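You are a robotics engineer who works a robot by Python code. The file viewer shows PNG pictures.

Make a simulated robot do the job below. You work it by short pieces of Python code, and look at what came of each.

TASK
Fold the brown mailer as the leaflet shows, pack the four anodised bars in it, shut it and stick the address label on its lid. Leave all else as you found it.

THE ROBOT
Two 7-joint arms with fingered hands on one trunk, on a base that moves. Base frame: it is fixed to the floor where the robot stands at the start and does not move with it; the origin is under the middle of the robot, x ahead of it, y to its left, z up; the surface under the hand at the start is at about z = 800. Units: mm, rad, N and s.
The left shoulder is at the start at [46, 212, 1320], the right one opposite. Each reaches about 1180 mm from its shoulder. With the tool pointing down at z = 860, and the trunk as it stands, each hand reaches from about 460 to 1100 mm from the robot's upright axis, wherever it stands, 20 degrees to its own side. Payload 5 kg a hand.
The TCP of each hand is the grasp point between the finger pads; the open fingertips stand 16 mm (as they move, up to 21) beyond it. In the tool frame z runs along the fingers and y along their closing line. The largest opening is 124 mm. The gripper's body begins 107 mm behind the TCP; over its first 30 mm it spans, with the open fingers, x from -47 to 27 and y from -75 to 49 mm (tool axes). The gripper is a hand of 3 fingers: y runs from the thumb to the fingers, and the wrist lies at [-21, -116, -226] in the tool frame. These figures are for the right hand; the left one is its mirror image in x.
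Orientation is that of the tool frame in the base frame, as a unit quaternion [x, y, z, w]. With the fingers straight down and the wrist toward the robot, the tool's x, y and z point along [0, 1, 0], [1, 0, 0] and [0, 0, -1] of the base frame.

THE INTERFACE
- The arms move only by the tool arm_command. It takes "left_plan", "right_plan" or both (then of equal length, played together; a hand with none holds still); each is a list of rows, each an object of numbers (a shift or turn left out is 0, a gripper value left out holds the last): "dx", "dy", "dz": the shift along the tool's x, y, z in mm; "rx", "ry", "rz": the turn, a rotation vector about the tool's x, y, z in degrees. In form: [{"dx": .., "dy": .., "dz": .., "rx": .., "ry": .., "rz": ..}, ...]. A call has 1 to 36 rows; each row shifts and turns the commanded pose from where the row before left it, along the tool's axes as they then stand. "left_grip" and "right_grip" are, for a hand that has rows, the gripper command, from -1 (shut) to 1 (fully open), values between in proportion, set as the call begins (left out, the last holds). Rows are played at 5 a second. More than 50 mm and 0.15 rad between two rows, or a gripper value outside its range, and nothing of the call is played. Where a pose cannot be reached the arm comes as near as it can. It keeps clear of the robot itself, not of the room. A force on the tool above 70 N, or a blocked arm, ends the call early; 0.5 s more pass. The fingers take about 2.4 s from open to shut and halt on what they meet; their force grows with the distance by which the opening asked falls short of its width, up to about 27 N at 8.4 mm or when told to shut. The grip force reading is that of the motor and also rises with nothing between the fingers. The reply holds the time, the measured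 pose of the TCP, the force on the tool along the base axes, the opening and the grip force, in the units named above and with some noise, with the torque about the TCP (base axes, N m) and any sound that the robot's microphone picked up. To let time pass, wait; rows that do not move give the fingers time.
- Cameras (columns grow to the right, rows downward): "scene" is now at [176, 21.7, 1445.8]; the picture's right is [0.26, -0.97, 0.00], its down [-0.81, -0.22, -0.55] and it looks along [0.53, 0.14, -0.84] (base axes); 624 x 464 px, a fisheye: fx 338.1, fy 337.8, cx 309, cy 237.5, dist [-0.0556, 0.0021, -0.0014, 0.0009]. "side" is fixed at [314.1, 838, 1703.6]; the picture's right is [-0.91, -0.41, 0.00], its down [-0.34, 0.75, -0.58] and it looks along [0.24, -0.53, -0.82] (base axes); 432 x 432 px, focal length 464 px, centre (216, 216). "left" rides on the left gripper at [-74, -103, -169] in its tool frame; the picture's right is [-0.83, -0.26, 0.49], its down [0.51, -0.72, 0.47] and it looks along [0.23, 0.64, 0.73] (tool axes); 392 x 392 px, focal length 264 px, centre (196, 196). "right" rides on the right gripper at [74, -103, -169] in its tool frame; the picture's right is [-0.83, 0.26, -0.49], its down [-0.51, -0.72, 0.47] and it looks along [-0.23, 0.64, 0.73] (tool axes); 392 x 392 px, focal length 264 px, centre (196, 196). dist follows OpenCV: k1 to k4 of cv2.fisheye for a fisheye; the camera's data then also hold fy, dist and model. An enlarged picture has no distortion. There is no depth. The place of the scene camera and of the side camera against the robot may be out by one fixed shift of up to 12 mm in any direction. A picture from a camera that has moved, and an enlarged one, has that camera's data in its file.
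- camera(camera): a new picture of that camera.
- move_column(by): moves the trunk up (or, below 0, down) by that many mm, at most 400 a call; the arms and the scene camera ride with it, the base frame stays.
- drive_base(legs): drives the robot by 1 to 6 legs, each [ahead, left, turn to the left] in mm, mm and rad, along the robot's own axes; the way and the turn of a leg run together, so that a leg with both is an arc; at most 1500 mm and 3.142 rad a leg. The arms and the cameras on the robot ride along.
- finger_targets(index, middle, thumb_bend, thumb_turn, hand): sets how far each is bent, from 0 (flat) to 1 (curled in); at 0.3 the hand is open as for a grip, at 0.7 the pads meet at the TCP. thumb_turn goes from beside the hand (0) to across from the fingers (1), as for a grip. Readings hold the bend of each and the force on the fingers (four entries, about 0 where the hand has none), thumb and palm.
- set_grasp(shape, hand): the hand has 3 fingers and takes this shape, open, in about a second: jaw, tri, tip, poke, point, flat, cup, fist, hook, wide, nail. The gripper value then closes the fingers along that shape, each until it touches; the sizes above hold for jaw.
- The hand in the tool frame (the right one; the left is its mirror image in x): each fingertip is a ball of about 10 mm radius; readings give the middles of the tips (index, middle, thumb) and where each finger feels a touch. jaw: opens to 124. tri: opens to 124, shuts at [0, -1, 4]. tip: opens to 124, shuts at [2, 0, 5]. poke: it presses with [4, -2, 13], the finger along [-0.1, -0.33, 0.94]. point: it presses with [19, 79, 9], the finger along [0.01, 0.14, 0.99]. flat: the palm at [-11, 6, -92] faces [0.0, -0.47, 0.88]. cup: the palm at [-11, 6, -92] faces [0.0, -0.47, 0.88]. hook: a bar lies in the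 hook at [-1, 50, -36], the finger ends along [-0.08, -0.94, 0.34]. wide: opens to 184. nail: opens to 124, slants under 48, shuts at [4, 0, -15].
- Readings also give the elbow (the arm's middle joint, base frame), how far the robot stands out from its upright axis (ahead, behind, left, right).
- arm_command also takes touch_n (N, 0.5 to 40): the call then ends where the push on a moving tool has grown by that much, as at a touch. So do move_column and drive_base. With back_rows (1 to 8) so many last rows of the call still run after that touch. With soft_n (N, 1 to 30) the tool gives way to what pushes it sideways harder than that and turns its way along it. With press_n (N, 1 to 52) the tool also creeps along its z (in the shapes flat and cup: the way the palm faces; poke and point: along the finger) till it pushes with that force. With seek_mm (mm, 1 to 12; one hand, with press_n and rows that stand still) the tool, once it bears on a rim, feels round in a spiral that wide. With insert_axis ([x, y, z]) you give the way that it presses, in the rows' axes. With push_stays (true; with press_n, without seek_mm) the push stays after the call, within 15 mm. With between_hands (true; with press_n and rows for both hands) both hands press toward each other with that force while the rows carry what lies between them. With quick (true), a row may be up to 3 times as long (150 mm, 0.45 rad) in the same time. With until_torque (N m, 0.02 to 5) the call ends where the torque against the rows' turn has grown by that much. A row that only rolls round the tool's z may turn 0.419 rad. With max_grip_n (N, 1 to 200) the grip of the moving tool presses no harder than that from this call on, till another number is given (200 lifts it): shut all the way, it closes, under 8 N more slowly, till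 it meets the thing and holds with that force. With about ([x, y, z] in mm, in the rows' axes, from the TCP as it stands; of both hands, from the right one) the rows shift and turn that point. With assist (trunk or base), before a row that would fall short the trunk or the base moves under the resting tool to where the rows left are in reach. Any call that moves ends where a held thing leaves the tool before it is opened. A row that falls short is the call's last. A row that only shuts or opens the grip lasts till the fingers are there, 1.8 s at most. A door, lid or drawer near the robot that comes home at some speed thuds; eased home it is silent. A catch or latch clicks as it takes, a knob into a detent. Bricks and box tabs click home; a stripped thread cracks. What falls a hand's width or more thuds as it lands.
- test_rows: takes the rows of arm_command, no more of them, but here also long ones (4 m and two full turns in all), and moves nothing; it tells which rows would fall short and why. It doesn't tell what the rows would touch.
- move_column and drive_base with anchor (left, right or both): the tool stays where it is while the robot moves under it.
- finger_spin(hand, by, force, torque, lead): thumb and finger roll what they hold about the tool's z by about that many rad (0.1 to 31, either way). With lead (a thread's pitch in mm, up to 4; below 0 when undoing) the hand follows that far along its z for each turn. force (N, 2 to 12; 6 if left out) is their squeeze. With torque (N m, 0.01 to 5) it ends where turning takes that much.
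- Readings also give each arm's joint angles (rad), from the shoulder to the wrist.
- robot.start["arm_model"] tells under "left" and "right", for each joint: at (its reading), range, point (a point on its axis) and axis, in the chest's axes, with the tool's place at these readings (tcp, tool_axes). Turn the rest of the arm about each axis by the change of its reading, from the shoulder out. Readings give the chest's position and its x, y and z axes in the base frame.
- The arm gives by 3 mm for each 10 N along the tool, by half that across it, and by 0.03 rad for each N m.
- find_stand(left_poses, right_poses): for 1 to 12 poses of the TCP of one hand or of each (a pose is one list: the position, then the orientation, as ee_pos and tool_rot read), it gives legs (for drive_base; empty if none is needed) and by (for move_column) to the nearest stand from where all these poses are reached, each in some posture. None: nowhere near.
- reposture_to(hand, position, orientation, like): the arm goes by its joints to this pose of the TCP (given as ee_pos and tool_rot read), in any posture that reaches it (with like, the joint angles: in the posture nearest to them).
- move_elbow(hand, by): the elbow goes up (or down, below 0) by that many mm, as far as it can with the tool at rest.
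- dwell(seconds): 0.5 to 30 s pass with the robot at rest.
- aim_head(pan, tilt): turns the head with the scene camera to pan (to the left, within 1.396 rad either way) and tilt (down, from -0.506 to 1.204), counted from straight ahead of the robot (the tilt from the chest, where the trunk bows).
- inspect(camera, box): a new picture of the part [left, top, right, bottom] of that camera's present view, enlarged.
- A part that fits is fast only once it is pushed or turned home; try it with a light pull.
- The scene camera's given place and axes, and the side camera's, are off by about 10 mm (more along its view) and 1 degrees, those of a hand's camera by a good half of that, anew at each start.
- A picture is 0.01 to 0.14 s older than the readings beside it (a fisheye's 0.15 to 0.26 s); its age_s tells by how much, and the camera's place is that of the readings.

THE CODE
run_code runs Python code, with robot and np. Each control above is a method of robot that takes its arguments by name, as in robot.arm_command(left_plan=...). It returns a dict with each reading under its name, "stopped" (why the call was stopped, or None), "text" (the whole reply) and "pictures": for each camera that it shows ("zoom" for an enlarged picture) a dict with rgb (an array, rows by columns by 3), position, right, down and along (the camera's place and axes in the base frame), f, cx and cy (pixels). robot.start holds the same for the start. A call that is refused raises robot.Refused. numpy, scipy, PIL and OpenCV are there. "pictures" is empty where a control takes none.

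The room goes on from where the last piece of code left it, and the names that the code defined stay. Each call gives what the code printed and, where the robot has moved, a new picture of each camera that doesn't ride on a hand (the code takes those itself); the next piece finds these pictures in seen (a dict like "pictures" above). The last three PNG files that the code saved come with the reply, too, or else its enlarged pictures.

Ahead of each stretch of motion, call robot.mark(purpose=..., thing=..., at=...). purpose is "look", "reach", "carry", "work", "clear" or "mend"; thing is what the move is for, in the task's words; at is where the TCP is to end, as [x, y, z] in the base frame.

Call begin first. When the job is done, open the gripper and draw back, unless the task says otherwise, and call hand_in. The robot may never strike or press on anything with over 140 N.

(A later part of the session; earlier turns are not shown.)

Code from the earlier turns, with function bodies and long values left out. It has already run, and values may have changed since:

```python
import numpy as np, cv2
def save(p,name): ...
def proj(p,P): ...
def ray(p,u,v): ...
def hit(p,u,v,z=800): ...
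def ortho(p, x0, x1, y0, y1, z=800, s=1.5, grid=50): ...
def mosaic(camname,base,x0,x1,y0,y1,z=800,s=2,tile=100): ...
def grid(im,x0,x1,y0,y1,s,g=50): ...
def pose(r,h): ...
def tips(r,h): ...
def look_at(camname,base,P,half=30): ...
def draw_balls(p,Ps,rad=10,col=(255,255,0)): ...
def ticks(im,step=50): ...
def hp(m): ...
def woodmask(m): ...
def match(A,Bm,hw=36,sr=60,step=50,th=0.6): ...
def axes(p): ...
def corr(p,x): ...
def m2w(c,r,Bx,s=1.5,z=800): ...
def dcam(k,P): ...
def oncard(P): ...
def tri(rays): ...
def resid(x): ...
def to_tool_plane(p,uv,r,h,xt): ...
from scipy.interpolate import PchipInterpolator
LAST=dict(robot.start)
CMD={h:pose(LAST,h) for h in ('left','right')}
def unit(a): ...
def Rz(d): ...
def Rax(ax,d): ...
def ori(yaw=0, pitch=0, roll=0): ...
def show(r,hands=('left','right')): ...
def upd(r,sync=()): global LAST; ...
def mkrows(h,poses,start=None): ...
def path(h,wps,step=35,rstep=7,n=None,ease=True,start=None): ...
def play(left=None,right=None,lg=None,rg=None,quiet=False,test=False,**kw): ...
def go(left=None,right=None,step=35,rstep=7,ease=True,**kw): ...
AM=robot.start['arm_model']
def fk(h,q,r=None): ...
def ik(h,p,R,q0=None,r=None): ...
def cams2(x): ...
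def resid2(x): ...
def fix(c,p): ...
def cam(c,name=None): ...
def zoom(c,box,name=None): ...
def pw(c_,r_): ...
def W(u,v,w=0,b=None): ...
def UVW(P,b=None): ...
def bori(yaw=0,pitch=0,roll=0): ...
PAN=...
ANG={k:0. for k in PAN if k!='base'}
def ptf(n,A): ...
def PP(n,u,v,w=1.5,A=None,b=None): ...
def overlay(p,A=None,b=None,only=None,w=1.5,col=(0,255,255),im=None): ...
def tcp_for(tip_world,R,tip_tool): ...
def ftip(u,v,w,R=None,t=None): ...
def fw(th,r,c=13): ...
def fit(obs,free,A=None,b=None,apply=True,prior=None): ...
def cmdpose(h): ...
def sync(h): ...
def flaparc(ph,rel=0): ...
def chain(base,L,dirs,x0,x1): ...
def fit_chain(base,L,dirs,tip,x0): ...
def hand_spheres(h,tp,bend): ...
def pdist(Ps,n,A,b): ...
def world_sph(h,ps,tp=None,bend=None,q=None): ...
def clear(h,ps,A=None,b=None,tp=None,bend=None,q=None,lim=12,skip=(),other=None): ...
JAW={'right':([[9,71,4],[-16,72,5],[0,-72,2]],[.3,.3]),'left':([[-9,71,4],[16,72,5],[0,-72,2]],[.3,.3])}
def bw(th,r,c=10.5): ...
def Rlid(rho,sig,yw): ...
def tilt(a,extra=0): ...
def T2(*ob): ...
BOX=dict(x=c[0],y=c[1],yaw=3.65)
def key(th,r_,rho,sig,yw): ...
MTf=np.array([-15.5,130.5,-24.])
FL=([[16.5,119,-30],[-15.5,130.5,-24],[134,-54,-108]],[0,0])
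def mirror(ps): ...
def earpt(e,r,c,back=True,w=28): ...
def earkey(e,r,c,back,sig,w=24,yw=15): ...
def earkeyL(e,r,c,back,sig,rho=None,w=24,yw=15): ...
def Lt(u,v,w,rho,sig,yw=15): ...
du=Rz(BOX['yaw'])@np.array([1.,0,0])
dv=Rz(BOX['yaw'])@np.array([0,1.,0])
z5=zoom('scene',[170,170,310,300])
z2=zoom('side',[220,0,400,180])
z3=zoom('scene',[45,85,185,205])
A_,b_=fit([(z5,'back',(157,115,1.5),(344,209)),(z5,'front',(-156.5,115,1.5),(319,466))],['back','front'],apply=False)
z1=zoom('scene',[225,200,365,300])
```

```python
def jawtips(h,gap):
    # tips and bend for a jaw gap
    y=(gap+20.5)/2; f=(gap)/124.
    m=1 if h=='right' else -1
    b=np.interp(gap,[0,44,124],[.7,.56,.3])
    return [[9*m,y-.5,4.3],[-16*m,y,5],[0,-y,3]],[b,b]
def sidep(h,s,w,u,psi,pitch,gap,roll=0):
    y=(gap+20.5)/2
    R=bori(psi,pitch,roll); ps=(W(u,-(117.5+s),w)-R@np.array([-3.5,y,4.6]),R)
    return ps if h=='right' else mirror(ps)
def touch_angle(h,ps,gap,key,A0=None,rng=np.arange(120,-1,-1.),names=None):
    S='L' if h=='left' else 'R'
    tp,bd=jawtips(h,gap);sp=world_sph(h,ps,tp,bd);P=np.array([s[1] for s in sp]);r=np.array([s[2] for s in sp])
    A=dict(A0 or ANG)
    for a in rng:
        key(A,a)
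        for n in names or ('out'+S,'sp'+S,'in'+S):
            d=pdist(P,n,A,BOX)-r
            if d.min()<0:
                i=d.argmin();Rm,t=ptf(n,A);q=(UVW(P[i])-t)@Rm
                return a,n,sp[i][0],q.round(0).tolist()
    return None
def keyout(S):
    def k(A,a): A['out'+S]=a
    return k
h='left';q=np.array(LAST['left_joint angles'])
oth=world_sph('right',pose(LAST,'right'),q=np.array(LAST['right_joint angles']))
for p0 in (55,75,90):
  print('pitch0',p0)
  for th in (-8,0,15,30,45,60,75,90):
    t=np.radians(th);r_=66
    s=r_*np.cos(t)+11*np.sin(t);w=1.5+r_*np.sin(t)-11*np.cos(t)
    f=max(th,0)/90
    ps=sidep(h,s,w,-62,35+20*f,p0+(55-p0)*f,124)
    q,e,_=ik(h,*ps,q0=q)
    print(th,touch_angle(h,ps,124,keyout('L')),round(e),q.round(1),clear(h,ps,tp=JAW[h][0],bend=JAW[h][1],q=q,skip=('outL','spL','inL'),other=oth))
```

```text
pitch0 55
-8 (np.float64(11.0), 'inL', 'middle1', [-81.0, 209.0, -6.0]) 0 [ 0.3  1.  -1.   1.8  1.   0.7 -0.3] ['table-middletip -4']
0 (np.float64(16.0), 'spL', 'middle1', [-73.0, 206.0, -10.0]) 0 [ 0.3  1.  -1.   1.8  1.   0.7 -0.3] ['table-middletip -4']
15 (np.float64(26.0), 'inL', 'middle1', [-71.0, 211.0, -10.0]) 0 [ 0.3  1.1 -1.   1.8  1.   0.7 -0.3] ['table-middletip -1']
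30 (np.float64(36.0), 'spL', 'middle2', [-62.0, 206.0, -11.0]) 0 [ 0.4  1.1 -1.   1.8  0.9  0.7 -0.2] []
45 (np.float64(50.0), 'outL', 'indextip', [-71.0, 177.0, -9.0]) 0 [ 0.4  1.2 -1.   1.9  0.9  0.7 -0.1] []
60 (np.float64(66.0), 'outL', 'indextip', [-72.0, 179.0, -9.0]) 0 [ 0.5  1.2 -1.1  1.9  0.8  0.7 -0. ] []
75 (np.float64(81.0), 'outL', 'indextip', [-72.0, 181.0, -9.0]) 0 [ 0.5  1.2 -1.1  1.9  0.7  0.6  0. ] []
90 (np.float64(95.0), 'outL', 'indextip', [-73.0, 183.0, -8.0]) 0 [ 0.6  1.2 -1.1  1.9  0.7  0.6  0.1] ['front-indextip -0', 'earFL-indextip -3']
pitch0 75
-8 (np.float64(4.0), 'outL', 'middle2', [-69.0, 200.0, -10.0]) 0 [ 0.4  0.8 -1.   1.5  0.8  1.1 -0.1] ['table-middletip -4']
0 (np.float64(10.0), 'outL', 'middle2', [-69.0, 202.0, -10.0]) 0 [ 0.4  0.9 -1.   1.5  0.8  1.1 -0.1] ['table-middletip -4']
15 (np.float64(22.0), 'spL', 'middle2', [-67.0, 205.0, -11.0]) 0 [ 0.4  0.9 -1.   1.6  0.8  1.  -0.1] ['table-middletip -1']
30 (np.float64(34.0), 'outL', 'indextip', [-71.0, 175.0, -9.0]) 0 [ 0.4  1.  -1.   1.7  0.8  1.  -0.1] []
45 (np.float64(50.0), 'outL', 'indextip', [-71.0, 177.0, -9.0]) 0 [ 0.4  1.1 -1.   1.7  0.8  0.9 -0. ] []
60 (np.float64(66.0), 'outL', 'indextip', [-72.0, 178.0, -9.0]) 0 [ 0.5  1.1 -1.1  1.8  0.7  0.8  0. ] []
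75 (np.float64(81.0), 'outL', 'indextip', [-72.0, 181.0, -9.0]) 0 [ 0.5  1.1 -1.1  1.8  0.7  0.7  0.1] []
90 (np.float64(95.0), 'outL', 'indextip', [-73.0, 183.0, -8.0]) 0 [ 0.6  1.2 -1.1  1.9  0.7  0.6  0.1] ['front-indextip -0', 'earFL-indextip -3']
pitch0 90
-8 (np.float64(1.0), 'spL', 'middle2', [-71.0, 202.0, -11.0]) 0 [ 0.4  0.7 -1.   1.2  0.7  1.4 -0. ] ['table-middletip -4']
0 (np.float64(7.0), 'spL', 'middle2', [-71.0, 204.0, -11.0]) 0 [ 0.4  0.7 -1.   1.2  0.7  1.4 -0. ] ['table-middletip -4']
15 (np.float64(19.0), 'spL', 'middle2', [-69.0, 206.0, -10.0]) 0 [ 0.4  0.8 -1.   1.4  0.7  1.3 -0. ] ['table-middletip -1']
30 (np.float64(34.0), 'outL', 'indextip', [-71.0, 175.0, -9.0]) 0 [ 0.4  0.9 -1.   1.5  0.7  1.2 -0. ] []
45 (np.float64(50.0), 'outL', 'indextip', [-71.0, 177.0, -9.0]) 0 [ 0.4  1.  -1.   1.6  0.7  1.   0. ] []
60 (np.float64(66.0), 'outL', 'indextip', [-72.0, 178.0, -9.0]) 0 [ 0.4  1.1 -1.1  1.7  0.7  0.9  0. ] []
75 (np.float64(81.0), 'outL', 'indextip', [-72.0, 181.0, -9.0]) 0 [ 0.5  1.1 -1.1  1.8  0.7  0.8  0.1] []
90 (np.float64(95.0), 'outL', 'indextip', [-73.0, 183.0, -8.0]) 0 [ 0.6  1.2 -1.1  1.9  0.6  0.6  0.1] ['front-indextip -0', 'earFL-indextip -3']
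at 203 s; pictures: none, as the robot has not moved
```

```python
def keyin(S):
    def k(A,a): A['out'+S]=90;A['sp'+S]=a/2;A['in'+S]=a/2
    return k
def lift_keys(h,u0=-66):
    out=[]
    for th in (-13,0,15,30,45,60,75,88):
        t=np.radians(th);r_=64;f=max(th,0)/90
        psi=10+35*f
        # the index tip is the contact; shift the mean tip outward
        off=12.5*np.cos(np.radians(psi))
        s=r_*np.cos(t)+11*np.sin(t)+off*np.sin(t);w=1.5+r_*np.sin(t)-11*np.cos(t)
        out.append((th,sidep(h,s,w,u0+12*f**2,psi,80-25*f,124)))
    return out
q=np.array(LAST['left_joint angles'])
for th,ps in lift_keys(h):
    q,e,_=ik(h,*ps,q0=q)
    print(th,touch_angle(h,ps,124,keyout('L')),round(e),q.round(1),clear(h,ps,tp=JAW[h][0],bend=JAW[h][1],q=q,skip=('outL','spL','inL'),other=oth))
G=55
def fingerkey(al,d):
    a=np.radians(al);c=np.array([-6.5*np.sin(a/2),83+6.5*np.cos(a/2)])
    return c+d*np.array([-np.sin(a),np.cos(a)])+11*np.array([np.cos(a),np.sin(a)])
def pinchp(h,f,gap,sth=12.5,u=0,psi=90):
    D=gap+20.5;c=np.clip((sth-f[0])/D,-1,1);return sidep(h,f[0],f[1],u,psi,np.degrees(np.arccos(c)),gap)
K2=[(0,sidep(h,20,100,-40,55,52,90),90),(0,sidep(h,10,130,-25,70,50,G),G),(30,sidep(h,*fingerkey(30,45),-10,82,50,G),G)]
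for al,d in ((60,45),(75,46),(90,48),(105,52),(120,58),(135,66)):
    f=fingerkey(al,d);K2.append((al,pinchp(h,f,G),G));print(al,f.round(1),np.degrees(np.arccos((12.5-f[0])/(G+20.5))).round(1))
for al,ps,g in K2:
    q,e,_=ik(h,*ps,q0=q);tp,bd=jawtips(h,g)
    ta=touch_angle(h,ps,g,keyin('L'),rng=np.arange(al+40,-1,-1.),names=('inL',))
    A=dict(ANG);keyin('L')(A,ta[0] if ta else al)
    print(al,ta,round(e),q.round(1),UVW(ps[0]+ps[1]@np.array(tp[2])).round(0),clear(h,ps,A,tp=tp,bend=bd,q=q,skip=('inL',),other=oth))
```

```text
-13 None 0 [ 0.2  0.6 -0.9  1.5  1.   1.2 -0.5] ['table-middletip 5']
0 (np.float64(9.0), 'outL', 'middle2', [-81.0, 196.0, -9.0]) 0 [ 0.2  0.7 -0.9  1.5  1.   1.2 -0.5] ['table-middletip 5']
15 (np.float64(20.0), 'outL', 'middle2', [-79.0, 203.0, -9.0]) 0 [ 0.2  0.8 -0.9  1.6  1.   1.1 -0.5] ['table-middletip 5']
30 (np.float64(32.0), 'outL', 'indextip', [-70.0, 176.0, -9.0]) 0 [ 0.2  0.9 -0.9  1.7  1.   1.  -0.5] []
45 (np.float64(46.0), 'outL', 'indextip', [-69.0, 179.0, -9.0]) 0 [ 0.2  1.  -0.9  1.8  1.   0.9 -0.4] []
60 (np.float64(60.0), 'outL', 'indextip', [-68.0, 181.0, -9.0]) 0 [ 0.3  1.  -0.9  1.9  1.   0.8 -0.4] []
75 (np.float64(74.0), 'outL', 'indextip', [-66.0, 181.0, -8.0]) 0 [ 0.3  1.1 -0.9  1.9  1.   0.7 -0.3] []
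88 (np.float64(87.0), 'outL', 'indextip', [-64.0, 181.0, -9.0]) 0 [ 0.4  1.1 -1.   1.9  1.   0.6 -0.2] ['earFL-indextip 7']
60 [-36.7 120.7] 49.3
75 [-45.5 110.7] 39.8
90 [-52.6  98.6] 30.4
105 [-58.2  84.1] 20.5
120 [-61.4  66.8] 12.0
135 [-60.5  46.6] 14.9
0 None 0 [ 0.7  1.2 -1.1  2.   0.7  0.5  0.2] [-83. 192.  14.] ['outL-indextip 11', 'spL-indextip 6']
0 (np.float64(6.0), 'inL', 'indextip', [-37.0, 245.0, -9.0]) 0 [ 1.1  1.2 -1.4  1.9  0.3  0.6  0.7] [-45. 173.  73.] []
30 (np.float64(31.0), 'inL', 'indextip', [-22.0, 251.0, -9.0]) 0 [ 1.2  1.1 -1.5  1.7  0.   0.8  0.9] [-20. 152.  77.] []
60 (np.float64(60.0), 'inL', 'middletip', [12.0, 251.0, -9.0]) 0 [ 1.3  1.  -1.6  1.6 -0.   0.9  1. ] [ -4. 131.  64.] ['earFL-thumbtip 10', 'outL-thumbtip 1', 'spL-thumbtip 12']
75 (np.float64(75.0), 'inL', 'middletip', [13.0, 252.0, -9.0]) 0 [ 1.4  1.  -1.7  1.7 -0.2  0.8  1.2] [ -3. 131.  64.] ['earFL-thumbtip 10', 'outL-thumbtip 1']
90 (np.float64(90.0), 'inL', 'middletip', [13.0, 254.0, -9.0]) 0 [ 1.6  1.  -1.8  1.7 -0.3  0.7  1.3] [ -3. 131.  62.] ['earFL-thumbtip 10', 'outL-thumbtip 1']
105 (np.float64(105.0), 'inL', 'middletip', [12.0, 258.0, -9.0]) 0 [ 1.7  1.  -2.   1.8 -0.5  0.6  1.5] [ -3. 131.  59.] ['earFL-thumbtip 9', 'outL-thumbtip 1']
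120 (np.float64(120.0), 'inL', 'middletip', [13.0, 264.0, -9.0]) 0 [ 1.9  0.9 -2.2  1.8 -0.6  0.5  1.7] [ -4. 130.  53.] ['earFL-thumbtip 9', 'earBL-thumbtip 12', 'outL-thumbtip 0']
135 (np.float64(135.0), 'inL', 'indextip', [-12.0, 271.0, -9.0]) 0 [ 1.8  0.9 -2.1  1.8 -0.6  0.5  1.6] [ -4. 130.  29.] ['earFL-thumbtip 9', 'earBL-thumbtip 11', 'outL-thumbtip 0']
at 203 s; pictures: none, as the robot has not moved
```

```python
sync('left')
LK=lift_keys('left')
p0,R0_=CMD['left']
wp1=(p0-45*du+25*dv,R0_)
pre=(LK[0][1][0]-55*du,LK[0][1][1])
qa,e,_=ik('left',*wp1); qb,e2,_=ik('left',*pre,q0=[0.2,0.6,-0.9,1.5,1.,1.2,-0.5])
print(qa.round(2),qb.round(2),e,e2)
def jline(h,qa,qb,pa,pb,n=8):
    ea=fk(h,qa);eb=fk(h,qb);out=[]
    for t in np.linspace(0,1,n+1)[1:]:
        p,R,_=fk(h,qa*(1-t)+qb*t)
        out.append((p+(1-t)*(pa[0]-ea[0])+t*(pb[0]-eb[0]),R))
    out[-1]=pb
    return out
JL=jline('left',qa,qb,wp1,pre)
for i,ps in enumerate(JL):
    t=(i+1)/8
    print(UVW(ps[0]).round(0),clear('left',ps,tp=JAW['left'][0],bend=JAW['left'][1],q=qa*(1-t)+qb*t,other=oth,lim=30))
rows=path('left',[wp1]+JL,step=40,rstep=7.5);print(len(rows))
r=play(left=rows,test=True)
```

```text
[ 0.28  1.2  -0.65  1.94  2.5  -0.88 -0.35] [ 0.14  0.65 -0.88  1.54  0.95  1.3  -0.56] 0.0017282240781708496 0.00045091512792568364
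[-209.  177.  -19.] []
[-168.  185.  -94.] ['table-middle1 18']
[-132.  199. -147.] ['table-middle2 -11']
[-102.  212. -176.] ['table-middle1 -12']
[ -85.  219. -181.] ['table-middle1 -12']
[ -83.  214. -165.] ['table-middle2 -11']
[-100.  199. -133.] ['table-middletip 3']
[-138.  174.  -94.] []
21
every row is in reach
left fingertips at the last pose, as now bent (base frame): [[372.0, -52.0, 828.0], [384.0, -21.0, 839.0], [251.0, -155.0, 673.0]]
at 203 s; pictures: scene, side
```

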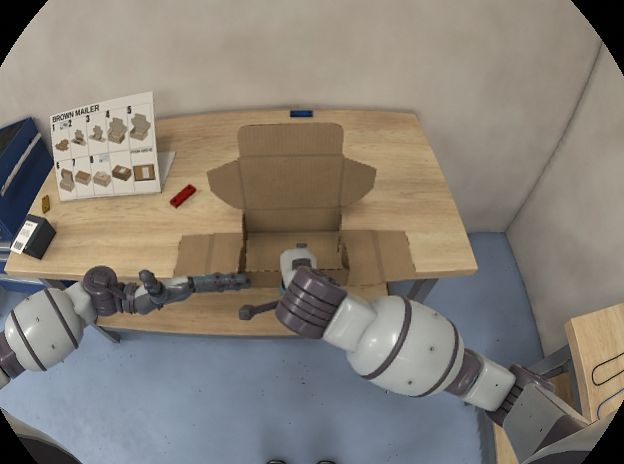

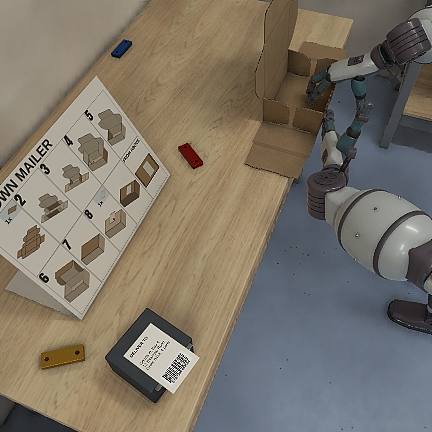

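```python
JL2=[]
for i,ps in enumerate(JL):
    t=(i+1)/8
    JL2.append((wp1[0]*(1-t)+pre[0]*t-du*15*np.sin(np.pi*t),ps[1]))
rows=path('left',[wp1]+JL2+[LK[0][1]],step=30,rstep=7.5);print(len(rows))
q=np.array(LAST['left_joint angles'])
for ps in rows:
    q,e,pts=ik('left',*ps,q0=q)
    print(UVW(ps[0]).round(0),q.round(1),round(e),round(np.linalg.norm(pts[5]-pts[1])),clear('left',ps,tp=JAW['left'][0],bend=JAW['left'][1],q=q,other=oth,lim=25))
r=play(left=rows,test=True)
```

```text
23
[-222.  166.   74.] [ 0.4  1.1 -0.7  1.9  2.4 -0.9 -0.3] 0 592 []
[-246.  179.   74.] [ 0.3  1.2 -0.6  1.9  2.5 -0.9 -0.3] 0 581 []
[-249.  181.   72.] [ 0.2  1.2 -0.6  2.   2.5 -0.8 -0.4] 0 565 []
[-245.  181.   61.] [ 0.2  1.3 -0.6  2.   2.5 -0.6 -0.4] 0 544 []
[-241.  180.   51.] [ 0.2  1.3 -0.6  2.1  2.4 -0.5 -0.4] 0 523 []
[-237.  180.   42.] [ 0.1  1.3 -0.6  2.1  2.4 -0.3 -0.4] 0 503 []
[-233.  180.   33.] [ 0.2  1.4 -0.7  2.2  2.3 -0.1 -0.4] 0 484 []
[-229.  179.   24.] [ 0.3  1.4 -0.9  2.2  2.3  0.1 -0.5] 0 468 []
[-224.  179.   15.] [ 0.3  1.4 -1.   2.3  2.4  0.2 -0.6] 0 456 []
[-219.  178.    5.] [ 0.3  1.4 -1.   2.3  2.3  0.4 -0.7] 0 449 []
[-213.  178.   -4.] [ 0.3  1.3 -1.   2.3  2.2  0.5 -0.8] 0 448 []
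[-207.  178.  -13.] [ 0.3  1.3 -1.   2.3  2.1  0.6 -0.8] 0 453 []
[-201.  177.  -23.] [ 0.2  1.2 -1.   2.2  2.   0.7 -0.8] 0 466 []
[-193.  177.  -32.] [ 0.2  1.1 -1.1  2.2  1.9  0.8 -0.9] 0 484 []
[-186.  176.  -41.] [ 0.2  1.1 -1.1  2.1  1.8  0.9 -0.8] 0 509 []
[-178.  176.  -51.] [ 0.2  1.  -1.1  2.1  1.6  1.  -0.8] 0 539 []
[-169.  176.  -61.] [ 0.2  1.  -1.1  2.   1.5  1.1 -0.8] 0 573 []
[-161.  175.  -70.] [ 0.2  0.9 -1.1  1.9  1.4  1.2 -0.8] 0 611 []
[-152.  175.  -82.] [ 0.2  0.8 -1.1  1.7  1.2  1.3 -0.7] 0 653 []
[-144.  174.  -92.] [ 0.3  0.8 -1.1  1.6  1.1  1.4 -0.7] 0 696 []
[-127.  174.  -94.] [ 0.3  0.7 -1.1  1.5  1.1  1.4 -0.6] 0 715 []
[-100.  174.  -94.] [ 0.3  0.7 -1.1  1.5  1.1  1.4 -0.6] 0 723 ['outL-middle2 12', 'spL-middle2 16', 'inL-middle2 20', 'table-middletip 22']
[-83. 174. -94.] [ 0.4  0.7 -1.1  1.5  1.1  1.4 -0.6] 0 728 ['outL-middle2 1', 'spL-middle2 6', 'inL-middle2 10', 'table-middletip 5']
every row is in reach
left fingertips at the last pose, as now bent (base frame): [[427.0, -49.0, 828.0], [439.0, -19.0, 839.0], [306.0, -152.0, 674.0]]
at 203 s; pictures: scene, side
```

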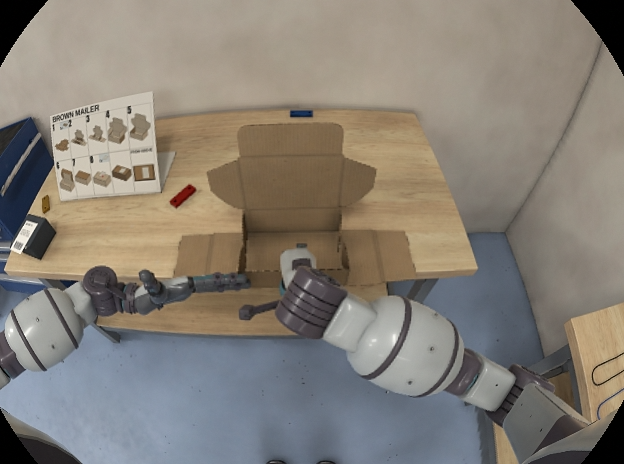

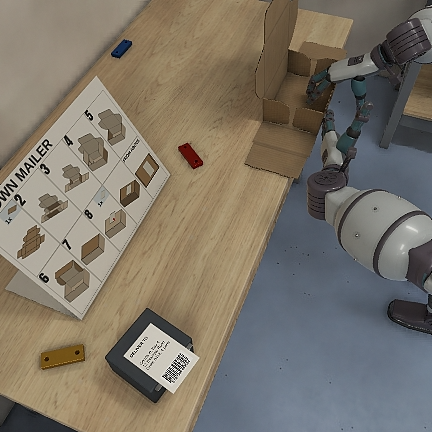

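```python
st=(LK[0][1][0]+[0,0,-5],LK[0][1][1])
rows=path('left',[wp1]+JL2[:-1]+[(pre[0]+[0,0,-5],pre[1]),st],step=30,rstep=7.5)
robot.mark(purpose='reach',thing='left side wall of the mailer',at=st[0].round().tolist())
r=play(left=rows,lg=1)
print(r['left_shape'],r['left_bend'],r['left_fingertips'],r['left_joint angles'],r.get('right_still pressing with'),r['right_contact_force'])
print([UVW(t).round(1) for t in tips(r,'left')])
z1=zoom('scene',[150,190,290,330]);save(overlay(z1),'a.png')
```

```text
t=208.0 stopped: None
  left [438.5 -34.  699.3] F [0.3, 0.3, -0.5] gap 116.2 ff [0.0, 0.0, 0.1, 0.0, 0.0, 0.0] tips [[453.3, -44.6, 768.1], [457.2, -20.6, 769.4], [428.5, -33.1, 628.6]]
jaw [0.3, 0.3, 0.34, 0.98] [[-8.4, 70.6, 4.1], [15.9, 71.9, 4.6], [-0.5, -71.4, 2.2]] [0.438, 0.712, -1.229, 1.454, 1.194, 1.435, -0.618] 20 [0.0, -0.1, 20.2]
[array([-68.4, 163.5, -31.9]), array([-63.4, 187.3, -30.6]), array([ -92.7,  176. , -171.4])]
at 209 s; pictures: scene, side, a.png
```

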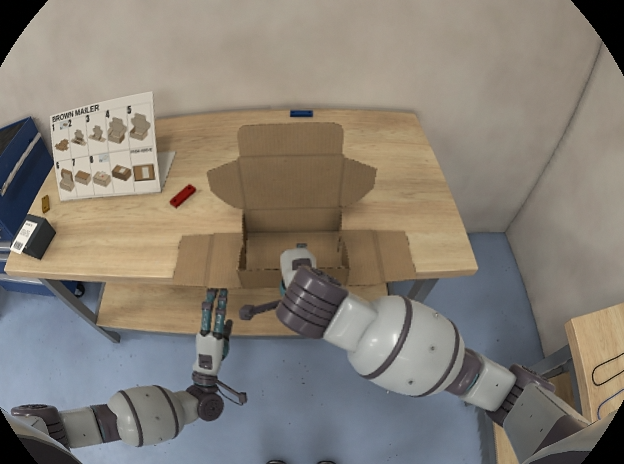

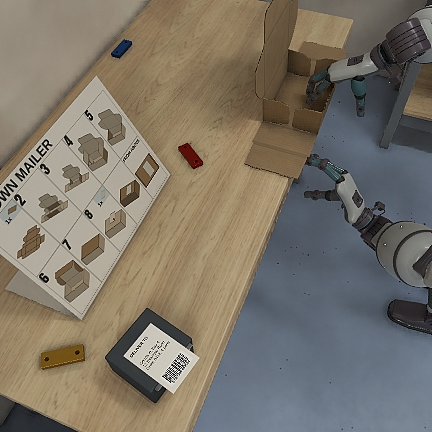

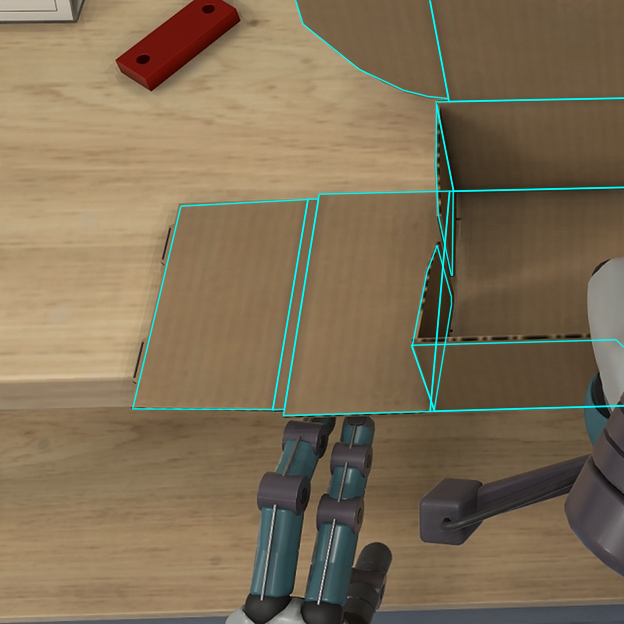

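```python
robot.mark(purpose='work',thing='left side wall of the mailer',at=LK[-1][1][0].round().tolist())
r=go(left=[k[1] for k in LK[1:]],step=16,rstep=5)
print(r['left_touch'] if 'left_touch' in r else None,[UVW(t).round(1) for t in tips(r,'left')])
ANG['outL']=87
z1=zoom('scene',[170,170,310,310]);save(overlay(z1),'a.png')
z2=zoom('side',[230,20,380,170]);save(z2,'b.png')
```

```text
t=213.0 stopped: None
  left [432.4 -40.3 808.9] F [0.5, 1.4, -1.3] gap 115.3 ff [1.7, 0.1, 0.0, 0.0, 0.0, 0.0] tips [[455.7, -71.8, 853.9], [475.6, -58.9, 865.5], [403.1, -15.1, 748.8]]
[[-12.5, 65.8, 16.4], None, None] [array([-67.2, 136.2,  53.9]), array([-46.8, 148.2,  65.5]), array([-117.3,  195.1,  -51.2])]
at 215 s; pictures: scene, side, a.png, b.png
```

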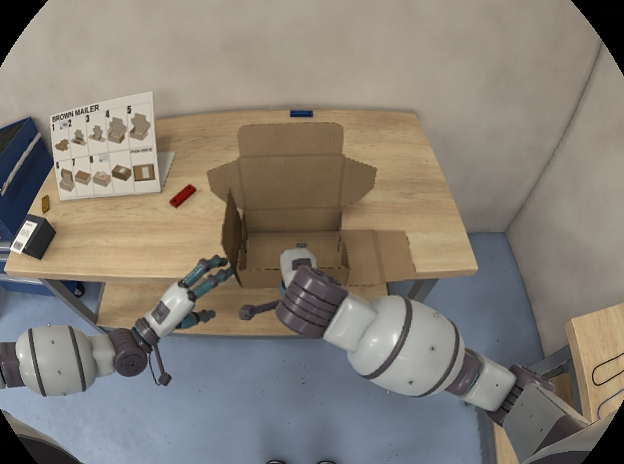

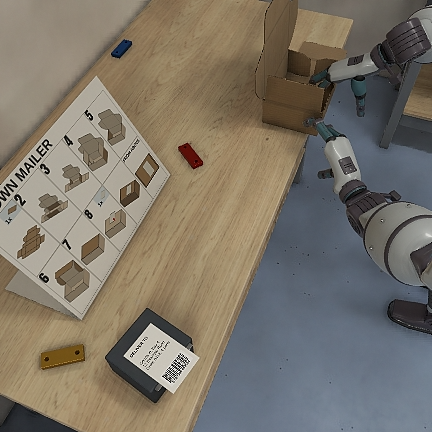

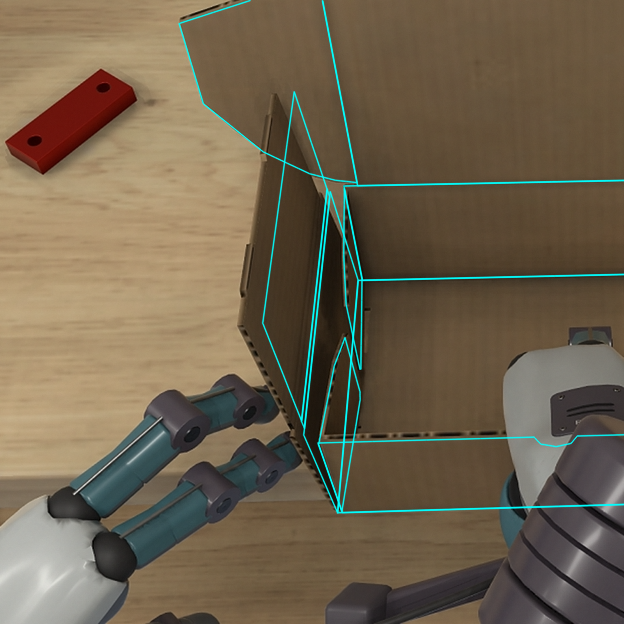

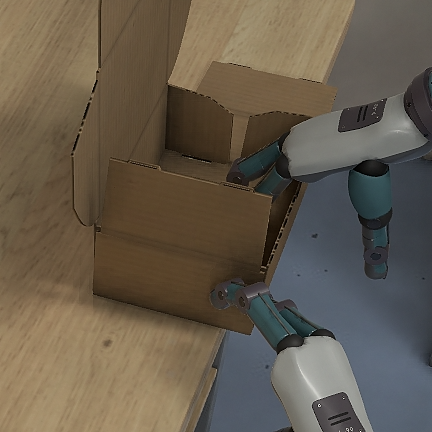

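```python
def roll_A(h):
    return [sidep(h,21,95,-47,52,50,122),sidep(h,12,128,-35,62,45,122)]
def roll_B(h,n=8):
    ks=np.array([[12,128,-35,62,45],[*fingerkey(30,45),-12,80,48],[*fingerkey(60,45),0,90,47.5]]);rows=[]
    f=PchipInterpolator([0,.5,1],ks)
    for i in range(1,n+1):
        g=max(G,122-52*.2*i);k=f(i/n);rows.append(sidep(h,*k,g))
    return rows
h='left';q=np.array(LAST['left_joint angles'])
RA=path(h,roll_A(h),step=18,rstep=5);RB=roll_B(h)
for i,ps in enumerate(RA+RB):
    g=122 if i<len(RA) else max(G,122-52*.2*(i-len(RA)+1));tp,bd=jawtips(h,g);q,e,_=ik(h,*ps,q0=q)
    A=dict(ANG);A['outL']=90
    print(round(g),UVW(ps[0]).round(),UVW(ps[0]+ps[1]@np.array(tp[2])).round(0),clear(h,ps,A,tp=tp,bend=bd,q=q,skip=('inL',),other=oth))
t=robot.test_rows(left_plan=mkrows('left',RA+RB));print(t['text'])
if 'every row is in reach' in t['text']:
    robot.mark(purpose='work',thing='left inner panel of the mailer',at=RB[-1][0].round().tolist())
    r=play(left=RA);assert r['stopped'] is None
    r=play(left=RB,lg=G/62-1)
    print(r['left_bend'],r['left_fingertips'],r.get('left_touch'),[UVW(t).round(1) for t in tips(r,'left')],r['left_elbow'],r['right_contact_force'])
    keyin('L')(ANG,60)
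    z1=zoom('scene',[190,170,330,310]);save(overlay(z1),'a.png')
    z2=zoom('side',[230,20,380,170]);save(overlay(z2,only=['outL','spL','inL']),'b.png')
```

```text
122 [-88. 170.  15.] [-115.  198.  -44.] ['earFL-indextip 7', 'outL-indextip 4', 'spL-indextip 9']
122 [-84. 174.  29.] [-111.  205.  -29.] ['earFL-indextip 8', 'outL-indextip 4', 'spL-indextip 4']
122 [-80. 175.  45.] [-106.  210.  -11.] ['outL-indextip 8', 'spL-indextip 4']
122 [-73. 175.  61.] [-98. 214.   6.] []
122 [-67. 175.  74.] [-91. 216.  21.] []
122 [-63. 175.  81.] [-86. 218.  28.] []
112 [-50. 166.  87.] [-67. 207.  37.] []
101 [-39. 157.  91.] [-51. 194.  45.] []
91 [-29. 148.  95.] [-38. 182.  52.] []
80 [-22. 139.  99.] [-27. 170.  60.] []
70 [-16. 130. 102.] [-19. 158.  67.] []
60 [-11. 121. 103.] [-12. 146.  72.] []
55 [ -6. 115. 101.] [ -7. 138.  71.] ['outL-thumbtip 8', 'spL-thumbtip 11']
55 [ -3. 110.  96.] [ -3. 133.  66.] ['earFL-thumbtip 12', 'outL-thumbtip 3', 'spL-thumbtip 11']
every row is in reach
left fingertips at the last pose, as now bent (base frame): [[514.0, -147.0, 948.0], [538.0, -147.0, 946.0], [518.0, -48.0, 842.0]]
t=217.7 stopped: None
  left [458.  -32.1 880.5] F [0.6, -0.4, 0.3] gap 115.1 ff [0.5, 0.0, 0.1, 0.0, 0.0, 0.2] tips [[477.2, -82.3, 928.8], [497.9, -71.2, 928.3], [433.4, 11.7, 827.3]]
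t=220.1 stopped: None
  left [521.6 -94.8 897.4] F [-0.6, 1.9, 1.3] gap 56.1 ff [0.0, 2.2, 0.1, 0.1, 0.0, 0.0] tips [[514.5, -129.7, 926.9], [537.3, -122.8, 919.7], [520.5, -72.3, 866.9]]
[0.47, 0.53, 0.54, 1.0] [[-8.6, 45.1, 5.7], [14.5, 35.8, 6.2], [-0.2, -37.7, 3.9]] [None, [13.2, 32.9, 16.2], None] [array([-11.1,  75.6, 126.9]), array([ 12. ,  81.5, 119.7]), array([ -2.6, 132.7,  66.9])] [228.7, 369.0, 1197.7] [0.5, -0.2, 19.0]
at 220 s; pictures: scene, side, a.png, b.png
```

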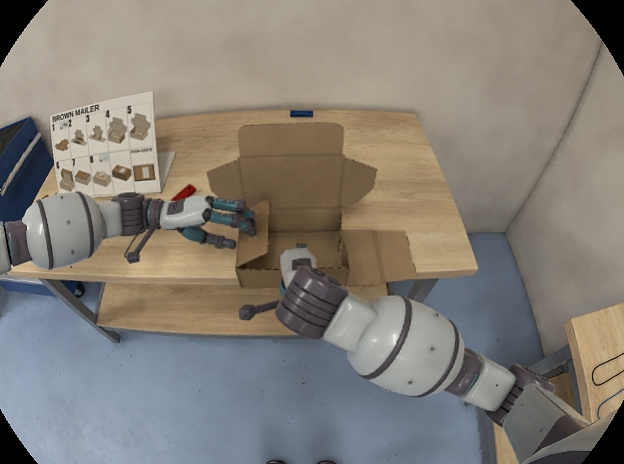

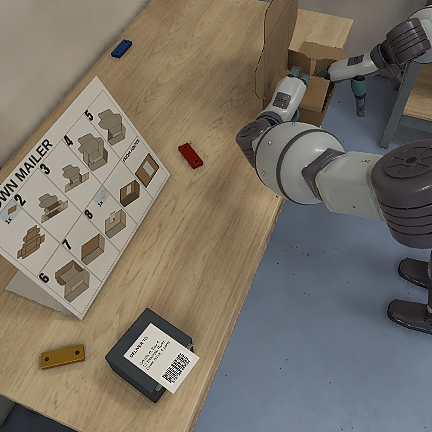

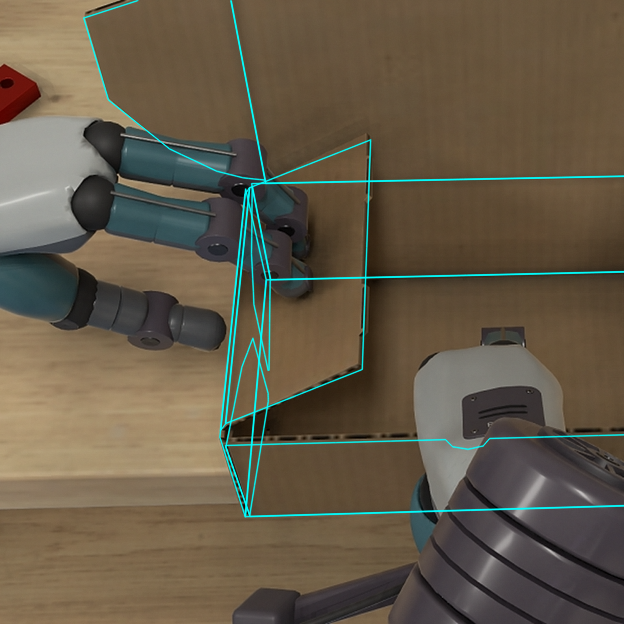

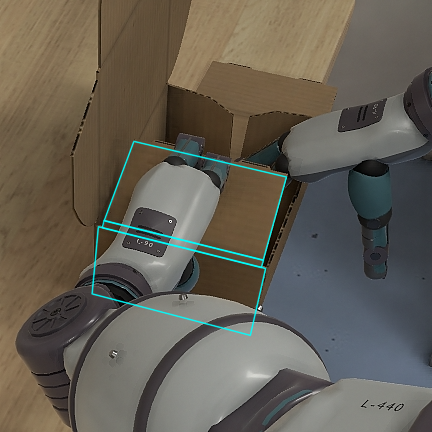

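```python
def roll_C(h):
    out=[]
    for al,d,pt in ((75,46,39),(90,48,29.5),(105,52,19),(120,57,9),(132,63,-1)):
        f=fingerkey(al,d);out.append(sidep(h,f[0],f[1],0,90,pt,G))
    return out
RC=path(h,roll_C(h),step=10,rstep=5);q=np.array(LAST['left_joint angles'])
tp,bd=LAST['left_fingertips'],LAST['left_bend']
for ps in RC:
    q,e,_=ik(h,*ps,q0=q)
    print(UVW(ps[0]+ps[1]@np.array(tp[1])).round(0),UVW(ps[0]+ps[1]@np.array(tp[2])).round(0),clear(h,ps,tp=tp,bend=bd,q=q,skip=('inL','spL','earFL','earBL'),other=oth))
t=robot.test_rows(left_plan=mkrows('left',RC));print(t['text'])
if 'every row is in reach' in t['text']:
    robot.mark(purpose='work',thing='left inner panel of the mailer',at=RC[-1][0].round().tolist())
    r=play(left=RC)
    print(r['left_bend'],r['left_fingertips'],r.get('left_touch'),[UVW(t).round(1) for t in tips(r,'left')],r['left_elbow'],r['left_joint angles'],r['right_contact_force'])
    keyin('L')(ANG,132);ANG['front']=89.5
    z1=zoom('scene',[190,170,330,310]);save(overlay(z1,only=['outL','spL','inL','front']),'a.png');save(z1,'b.png')
    save(cam('left'),'c.png')
```

```text
[ 11.  79. 116.] [ -4. 132.  65.] ['outL-thumbtip 2']
[ 11.  75. 111.] [ -4. 131.  64.] ['outL-thumbtip 1']
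[ 11.  71. 106.] [ -4. 131.  63.] ['outL-thumbtip 1']
[ 11.  68. 100.] [ -4. 131.  63.] ['outL-thumbtip 1']
[11. 65. 94.] [ -4. 131.  62.] ['outL-thumbtip 1']
[11. 62. 88.] [ -4. 131.  61.] ['outL-thumbtip 1']
[11. 60. 81.] [ -4. 131.  60.] ['outL-thumbtip 1']
[11. 59. 74.] [ -4. 131.  58.] ['outL-thumbtip 1']
[11. 59. 66.] [ -4. 132.  56.] ['outL-thumbtip 2']
[11. 59. 59.] [ -4. 132.  55.] ['outL-thumbtip 2']
[11. 59. 53.] [ -4. 133.  54.] ['outL-thumbtip 3']
[11. 59. 50.] [ -4. 133.  54.] ['outL-thumbtip 3']
every row is in reach
left fingertips at the last pose, as now bent (base frame): [[515.0, -156.0, 851.0], [538.0, -146.0, 851.0], [519.0, -72.0, 854.0]]
t=223.0 stopped: None
  left [ 521.5 -110.1  857.1] F [0.5, -0.4, 1.6] gap 55.1 ff [0.0, 2.0, 0.0, 0.0, 0.0, 0.0] tips [[515.8, -146.9, 851.4], [539.6, -146.8, 852.3], [519.6, -71.2, 853.7]]
[0.52, 0.52, 0.52, 1.0] [[-7.4, 36.6, 5.2], [16.4, 37.5, 4.4], [-0.1, -38.9, 3.9]] [None, [19.0, 34.3, 16.4], None] [array([-10.5,  58.4,  51.4]), array([13.3, 57.5, 52.3]), array([ -3.4, 133.9,  53.7])] [352.0, 255.2, 1395.5] [2.164, 0.648, -2.505, 1.827, -0.572, 0.332, 1.826] [0.1, -0.7, 19.6]
at 223 s; pictures: scene, side, a.png, b.png, c.png
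```

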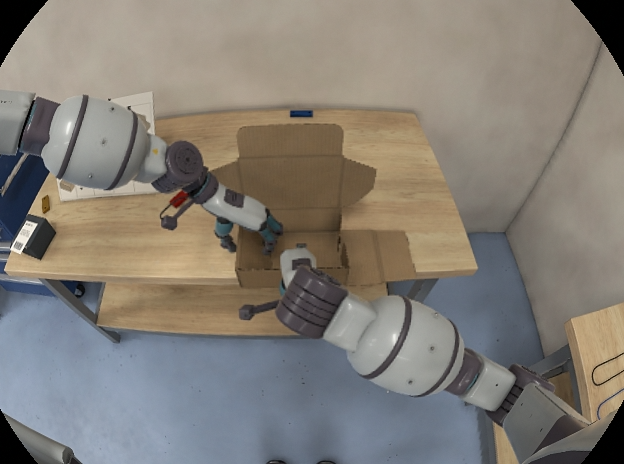

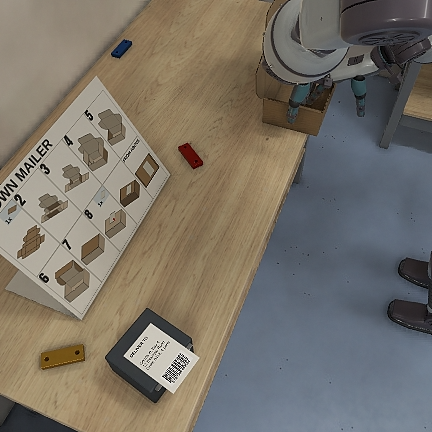

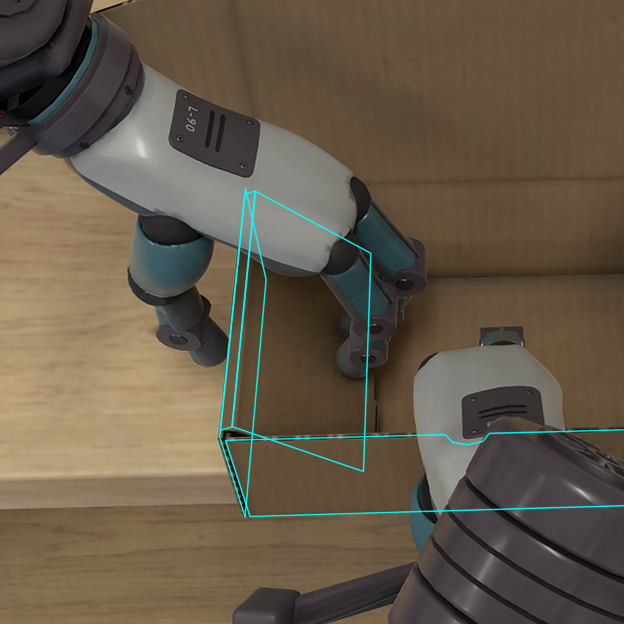

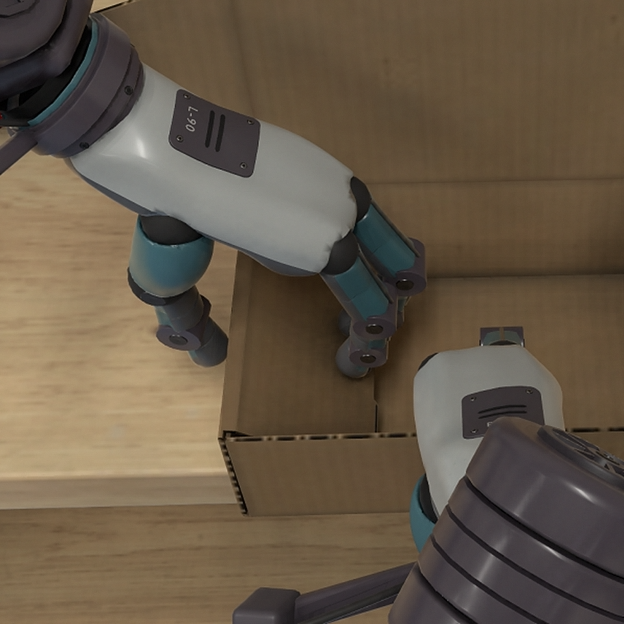

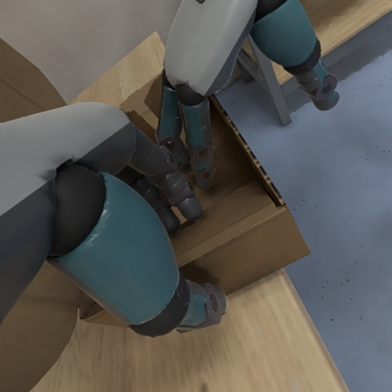

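```python
def pinch_end(h,w=36): return sidep(h,-17.3,w,0,90,-3,9.5)
pe=pinch_end(h);rows=path(h,[pe],n=4,ease=False);rows+= [rows[-1]]*4
robot.mark(purpose='work',thing='left inner panel of the mailer',at=pe[0].round().tolist())
r=play(left=rows,lg=-1,max_grip_n=15)
print(r['left_bend'],r['left_fingertips'],r.get('left_touch'),[UVW(t).round(1) for t in tips(r,'left')],r['right_contact_force'])
print([l for l in r['text'].split('\n') if not l.startswith(('left','right'))])
keyin('L')(ANG,180)
z1=zoom('scene',[190,170,330,310]);save(overlay(z1,only=['outL','spL','inL','front']),'a.png');save(z1,'b.png')
save(cam('left'),'c.png')
```

```text
t=225.1 stopped: None
  left [521.6 -90.8 842.1] F [-0.5, -1.6, 1.0] gap 36.9 ff [1.1, 0.8, 0.0, 0.0, 0.0, 0.0] tips [[515.7, -127.4, 835.1], [539.5, -127.3, 835.8], [521.6, -72.3, 838.7]]
[0.52, 0.52, 0.66, 1.0] [[-7.4, 36.6, 5.2], [16.4, 37.5, 4.4], [0.8, -18.3, 4.3]] [[-8.3, 30.4, 9.0], [15.8, 30.7, 9.3], None] [array([-9.8, 78. , 35.1]), array([14. , 77. , 35.8]), array([ -1.4, 132.7,  38.7])] [-0.3, -0.4, 17.9]
['time_s: 225.1', 'trunk travel left (down, up): [-505.0, 58.0]', 'robot x, y, heading: [-84.0, -225.4, 0.004]', 'stands out: [682.0, 260.0, 591.0, 498.0]', 'chest position: [-53.7, -227.1, 1325.0]', 'chest axes: [[0.9467, -0.0007, -0.3223], [0.0007, 1.0, 0.0002], [0.3223, -0.0004, 0.9467]]', 'head pan, tilt: [0.002, 0.949]']
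at 226 s; pictures: scene, side, a.png, b.png, c.png
```

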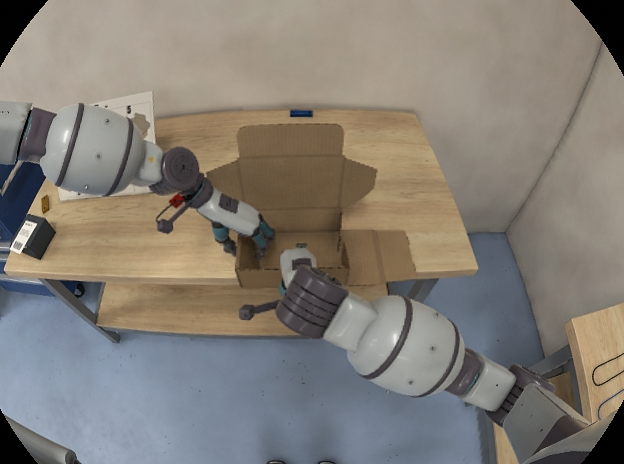

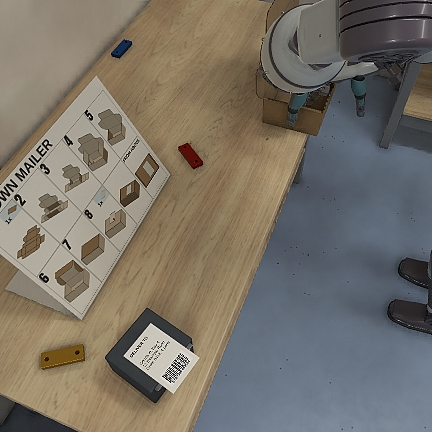

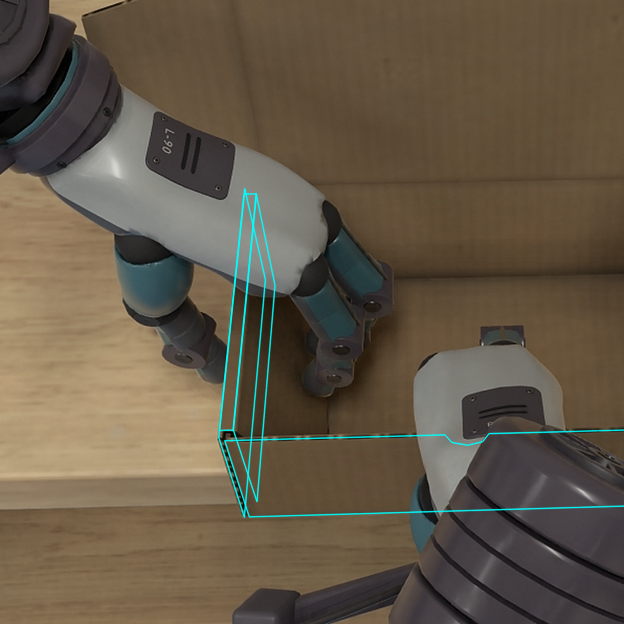

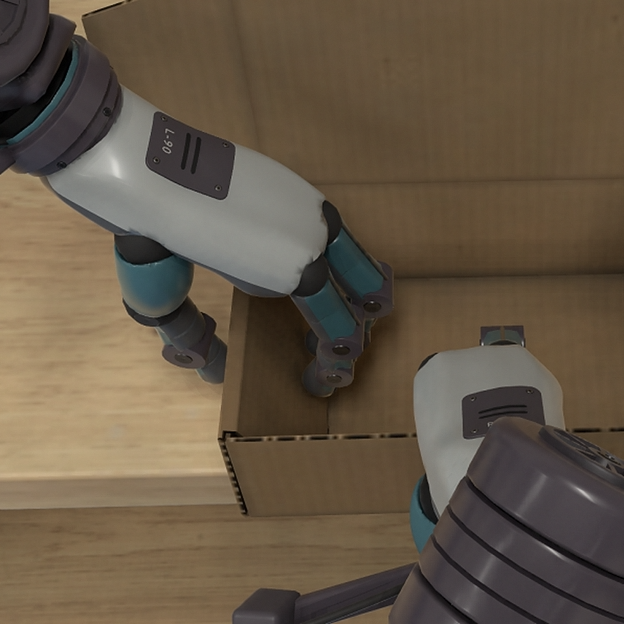

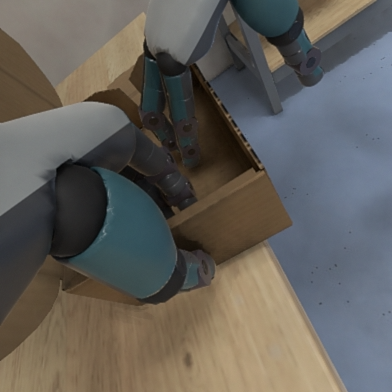

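```python
p2=(pe[0]-2.5*dv,pe[1])
r=play(left=[p2]*7,lg=-1,max_grip_n=15)
print(r['left_bend'],r['left_fingertips'],r.get('left_touch'),[UVW(t).round(1) for t in tips(r,'left')],r['right_contact_force'],r['left_gripper_force'])
print([l for l in r['text'].split('\n') if not l.startswith(('left','right'))])
z1=zoom('scene',[190,170,330,310]);save(z1,'b.png')
```

```text
t=227.3 stopped: None
  left [520.5 -90.9 841.7] F [-0.2, 7.7, 1.3] gap 28.7 ff [3.6, 0.7, 0.1, 0.1, 12.8, 0.0] tips [[513.8, -120.7, 835.9], [537.9, -121.2, 836.0], [520.8, -79.3, 839.7]]
[0.57, 0.57, 0.68, 1.0] [[-8.0, 29.7, 4.3], [16.1, 31.3, 4.0], [0.8, -11.5, 2.6]] [[-8.4, 23.1, 7.4], [15.3, 22.8, 7.2], [-0.7, -3.2, 1.7]] [array([-11.4,  84.7,  35.9]), array([12.7, 83.1, 36. ]), array([ -2.6, 125.8,  39.7])] [-1.1, -1.3, 18.8] 15.1
['time_s: 227.3', 'trunk travel left (down, up): [-505.0, 58.0]', 'robot x, y, heading: [-84.0, -225.4, 0.004]', 'stands out: [683.0, 260.0, 594.0, 497.0]', 'chest position: [-54.8, -225.5, 1324.1]', 'chest axes: [[0.9468, -0.0009, -0.3218], [0.0007, 1.0, -0.0006], [0.3218, 0.0003, 0.9468]]', 'head pan, tilt: [0.002, 0.949]']
at 228 s; pictures: scene, side, b.png
```

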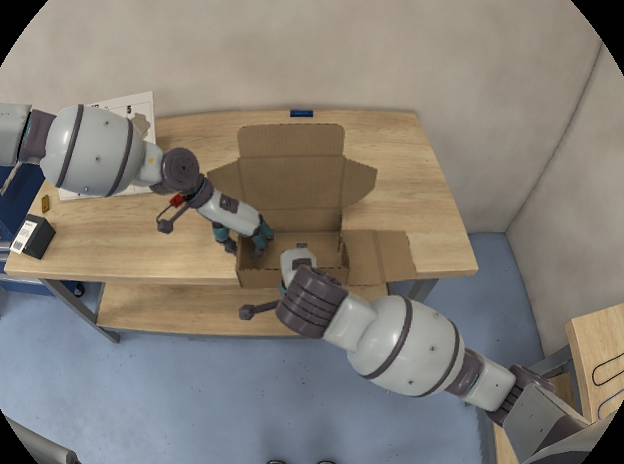

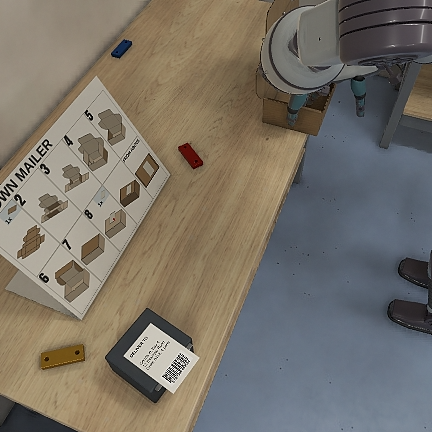

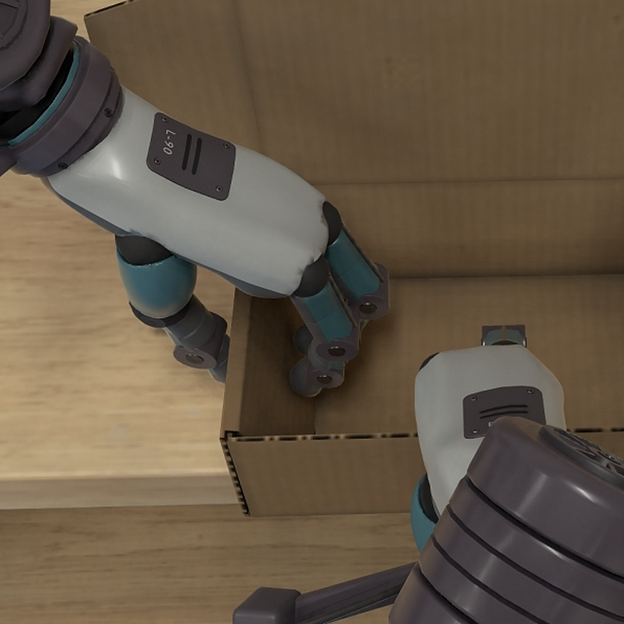

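```python
p3=(pe[0]+1.8*dv,pe[1])
r=play(left=[p3]*7,lg=-1,max_grip_n=20)
print(r['left_bend'],r['left_fingertips'],r.get('left_touch'),[UVW(t).round(1) for t in tips(r,'left')],r['right_contact_force'],r['left_gripper_force'])
print([l for l in r['text'].split('\n') if not l.startswith(('left','right'))])
z1=zoom('scene',[190,170,330,310]);save(z1,'b.png')
```

```text
t=229.2 stopped: None
  left [519.6 -87.8 839.9] F [0.5, 2.7, 0.9] gap 26.7 ff [8.8, 3.5, 0.0, 0.0, 15.5, 0.1] tips [[511.2, -117.9, 834.7], [534.9, -118.0, 834.1], [519.0, -78.6, 837.2]]
[0.57, 0.57, 0.69, 1.0] [[-9.7, 29.9, 3.9], [14.0, 31.1, 4.3], [-0.2, -9.1, 3.1]] [[-8.7, 24.0, 6.6], [15.1, 24.1, 7.5], [-1.0, -1.0, 1.8]] [array([-13.8,  87.6,  34.7]), array([ 9.9, 86.4, 34.1]), array([ -4.3, 126.5,  37.2])] [0.2, -1.5, 19.9] 20.4
['time_s: 229.2', 'trunk travel left (down, up): [-505.0, 58.0]', 'robot x, y, heading: [-84.0, -225.4, 0.004]', 'stands out: [683.0, 260.0, 601.0, 498.0]', 'chest position: [-55.6, -226.7, 1324.6]', 'chest axes: [[0.9478, -0.0007, -0.3189], [0.0007, 1.0, -0.0002], [0.3189, -0.0001, 0.9478]]', 'head pan, tilt: [0.002, 0.949]']
at 229 s; pictures: scene, side, b.png
```

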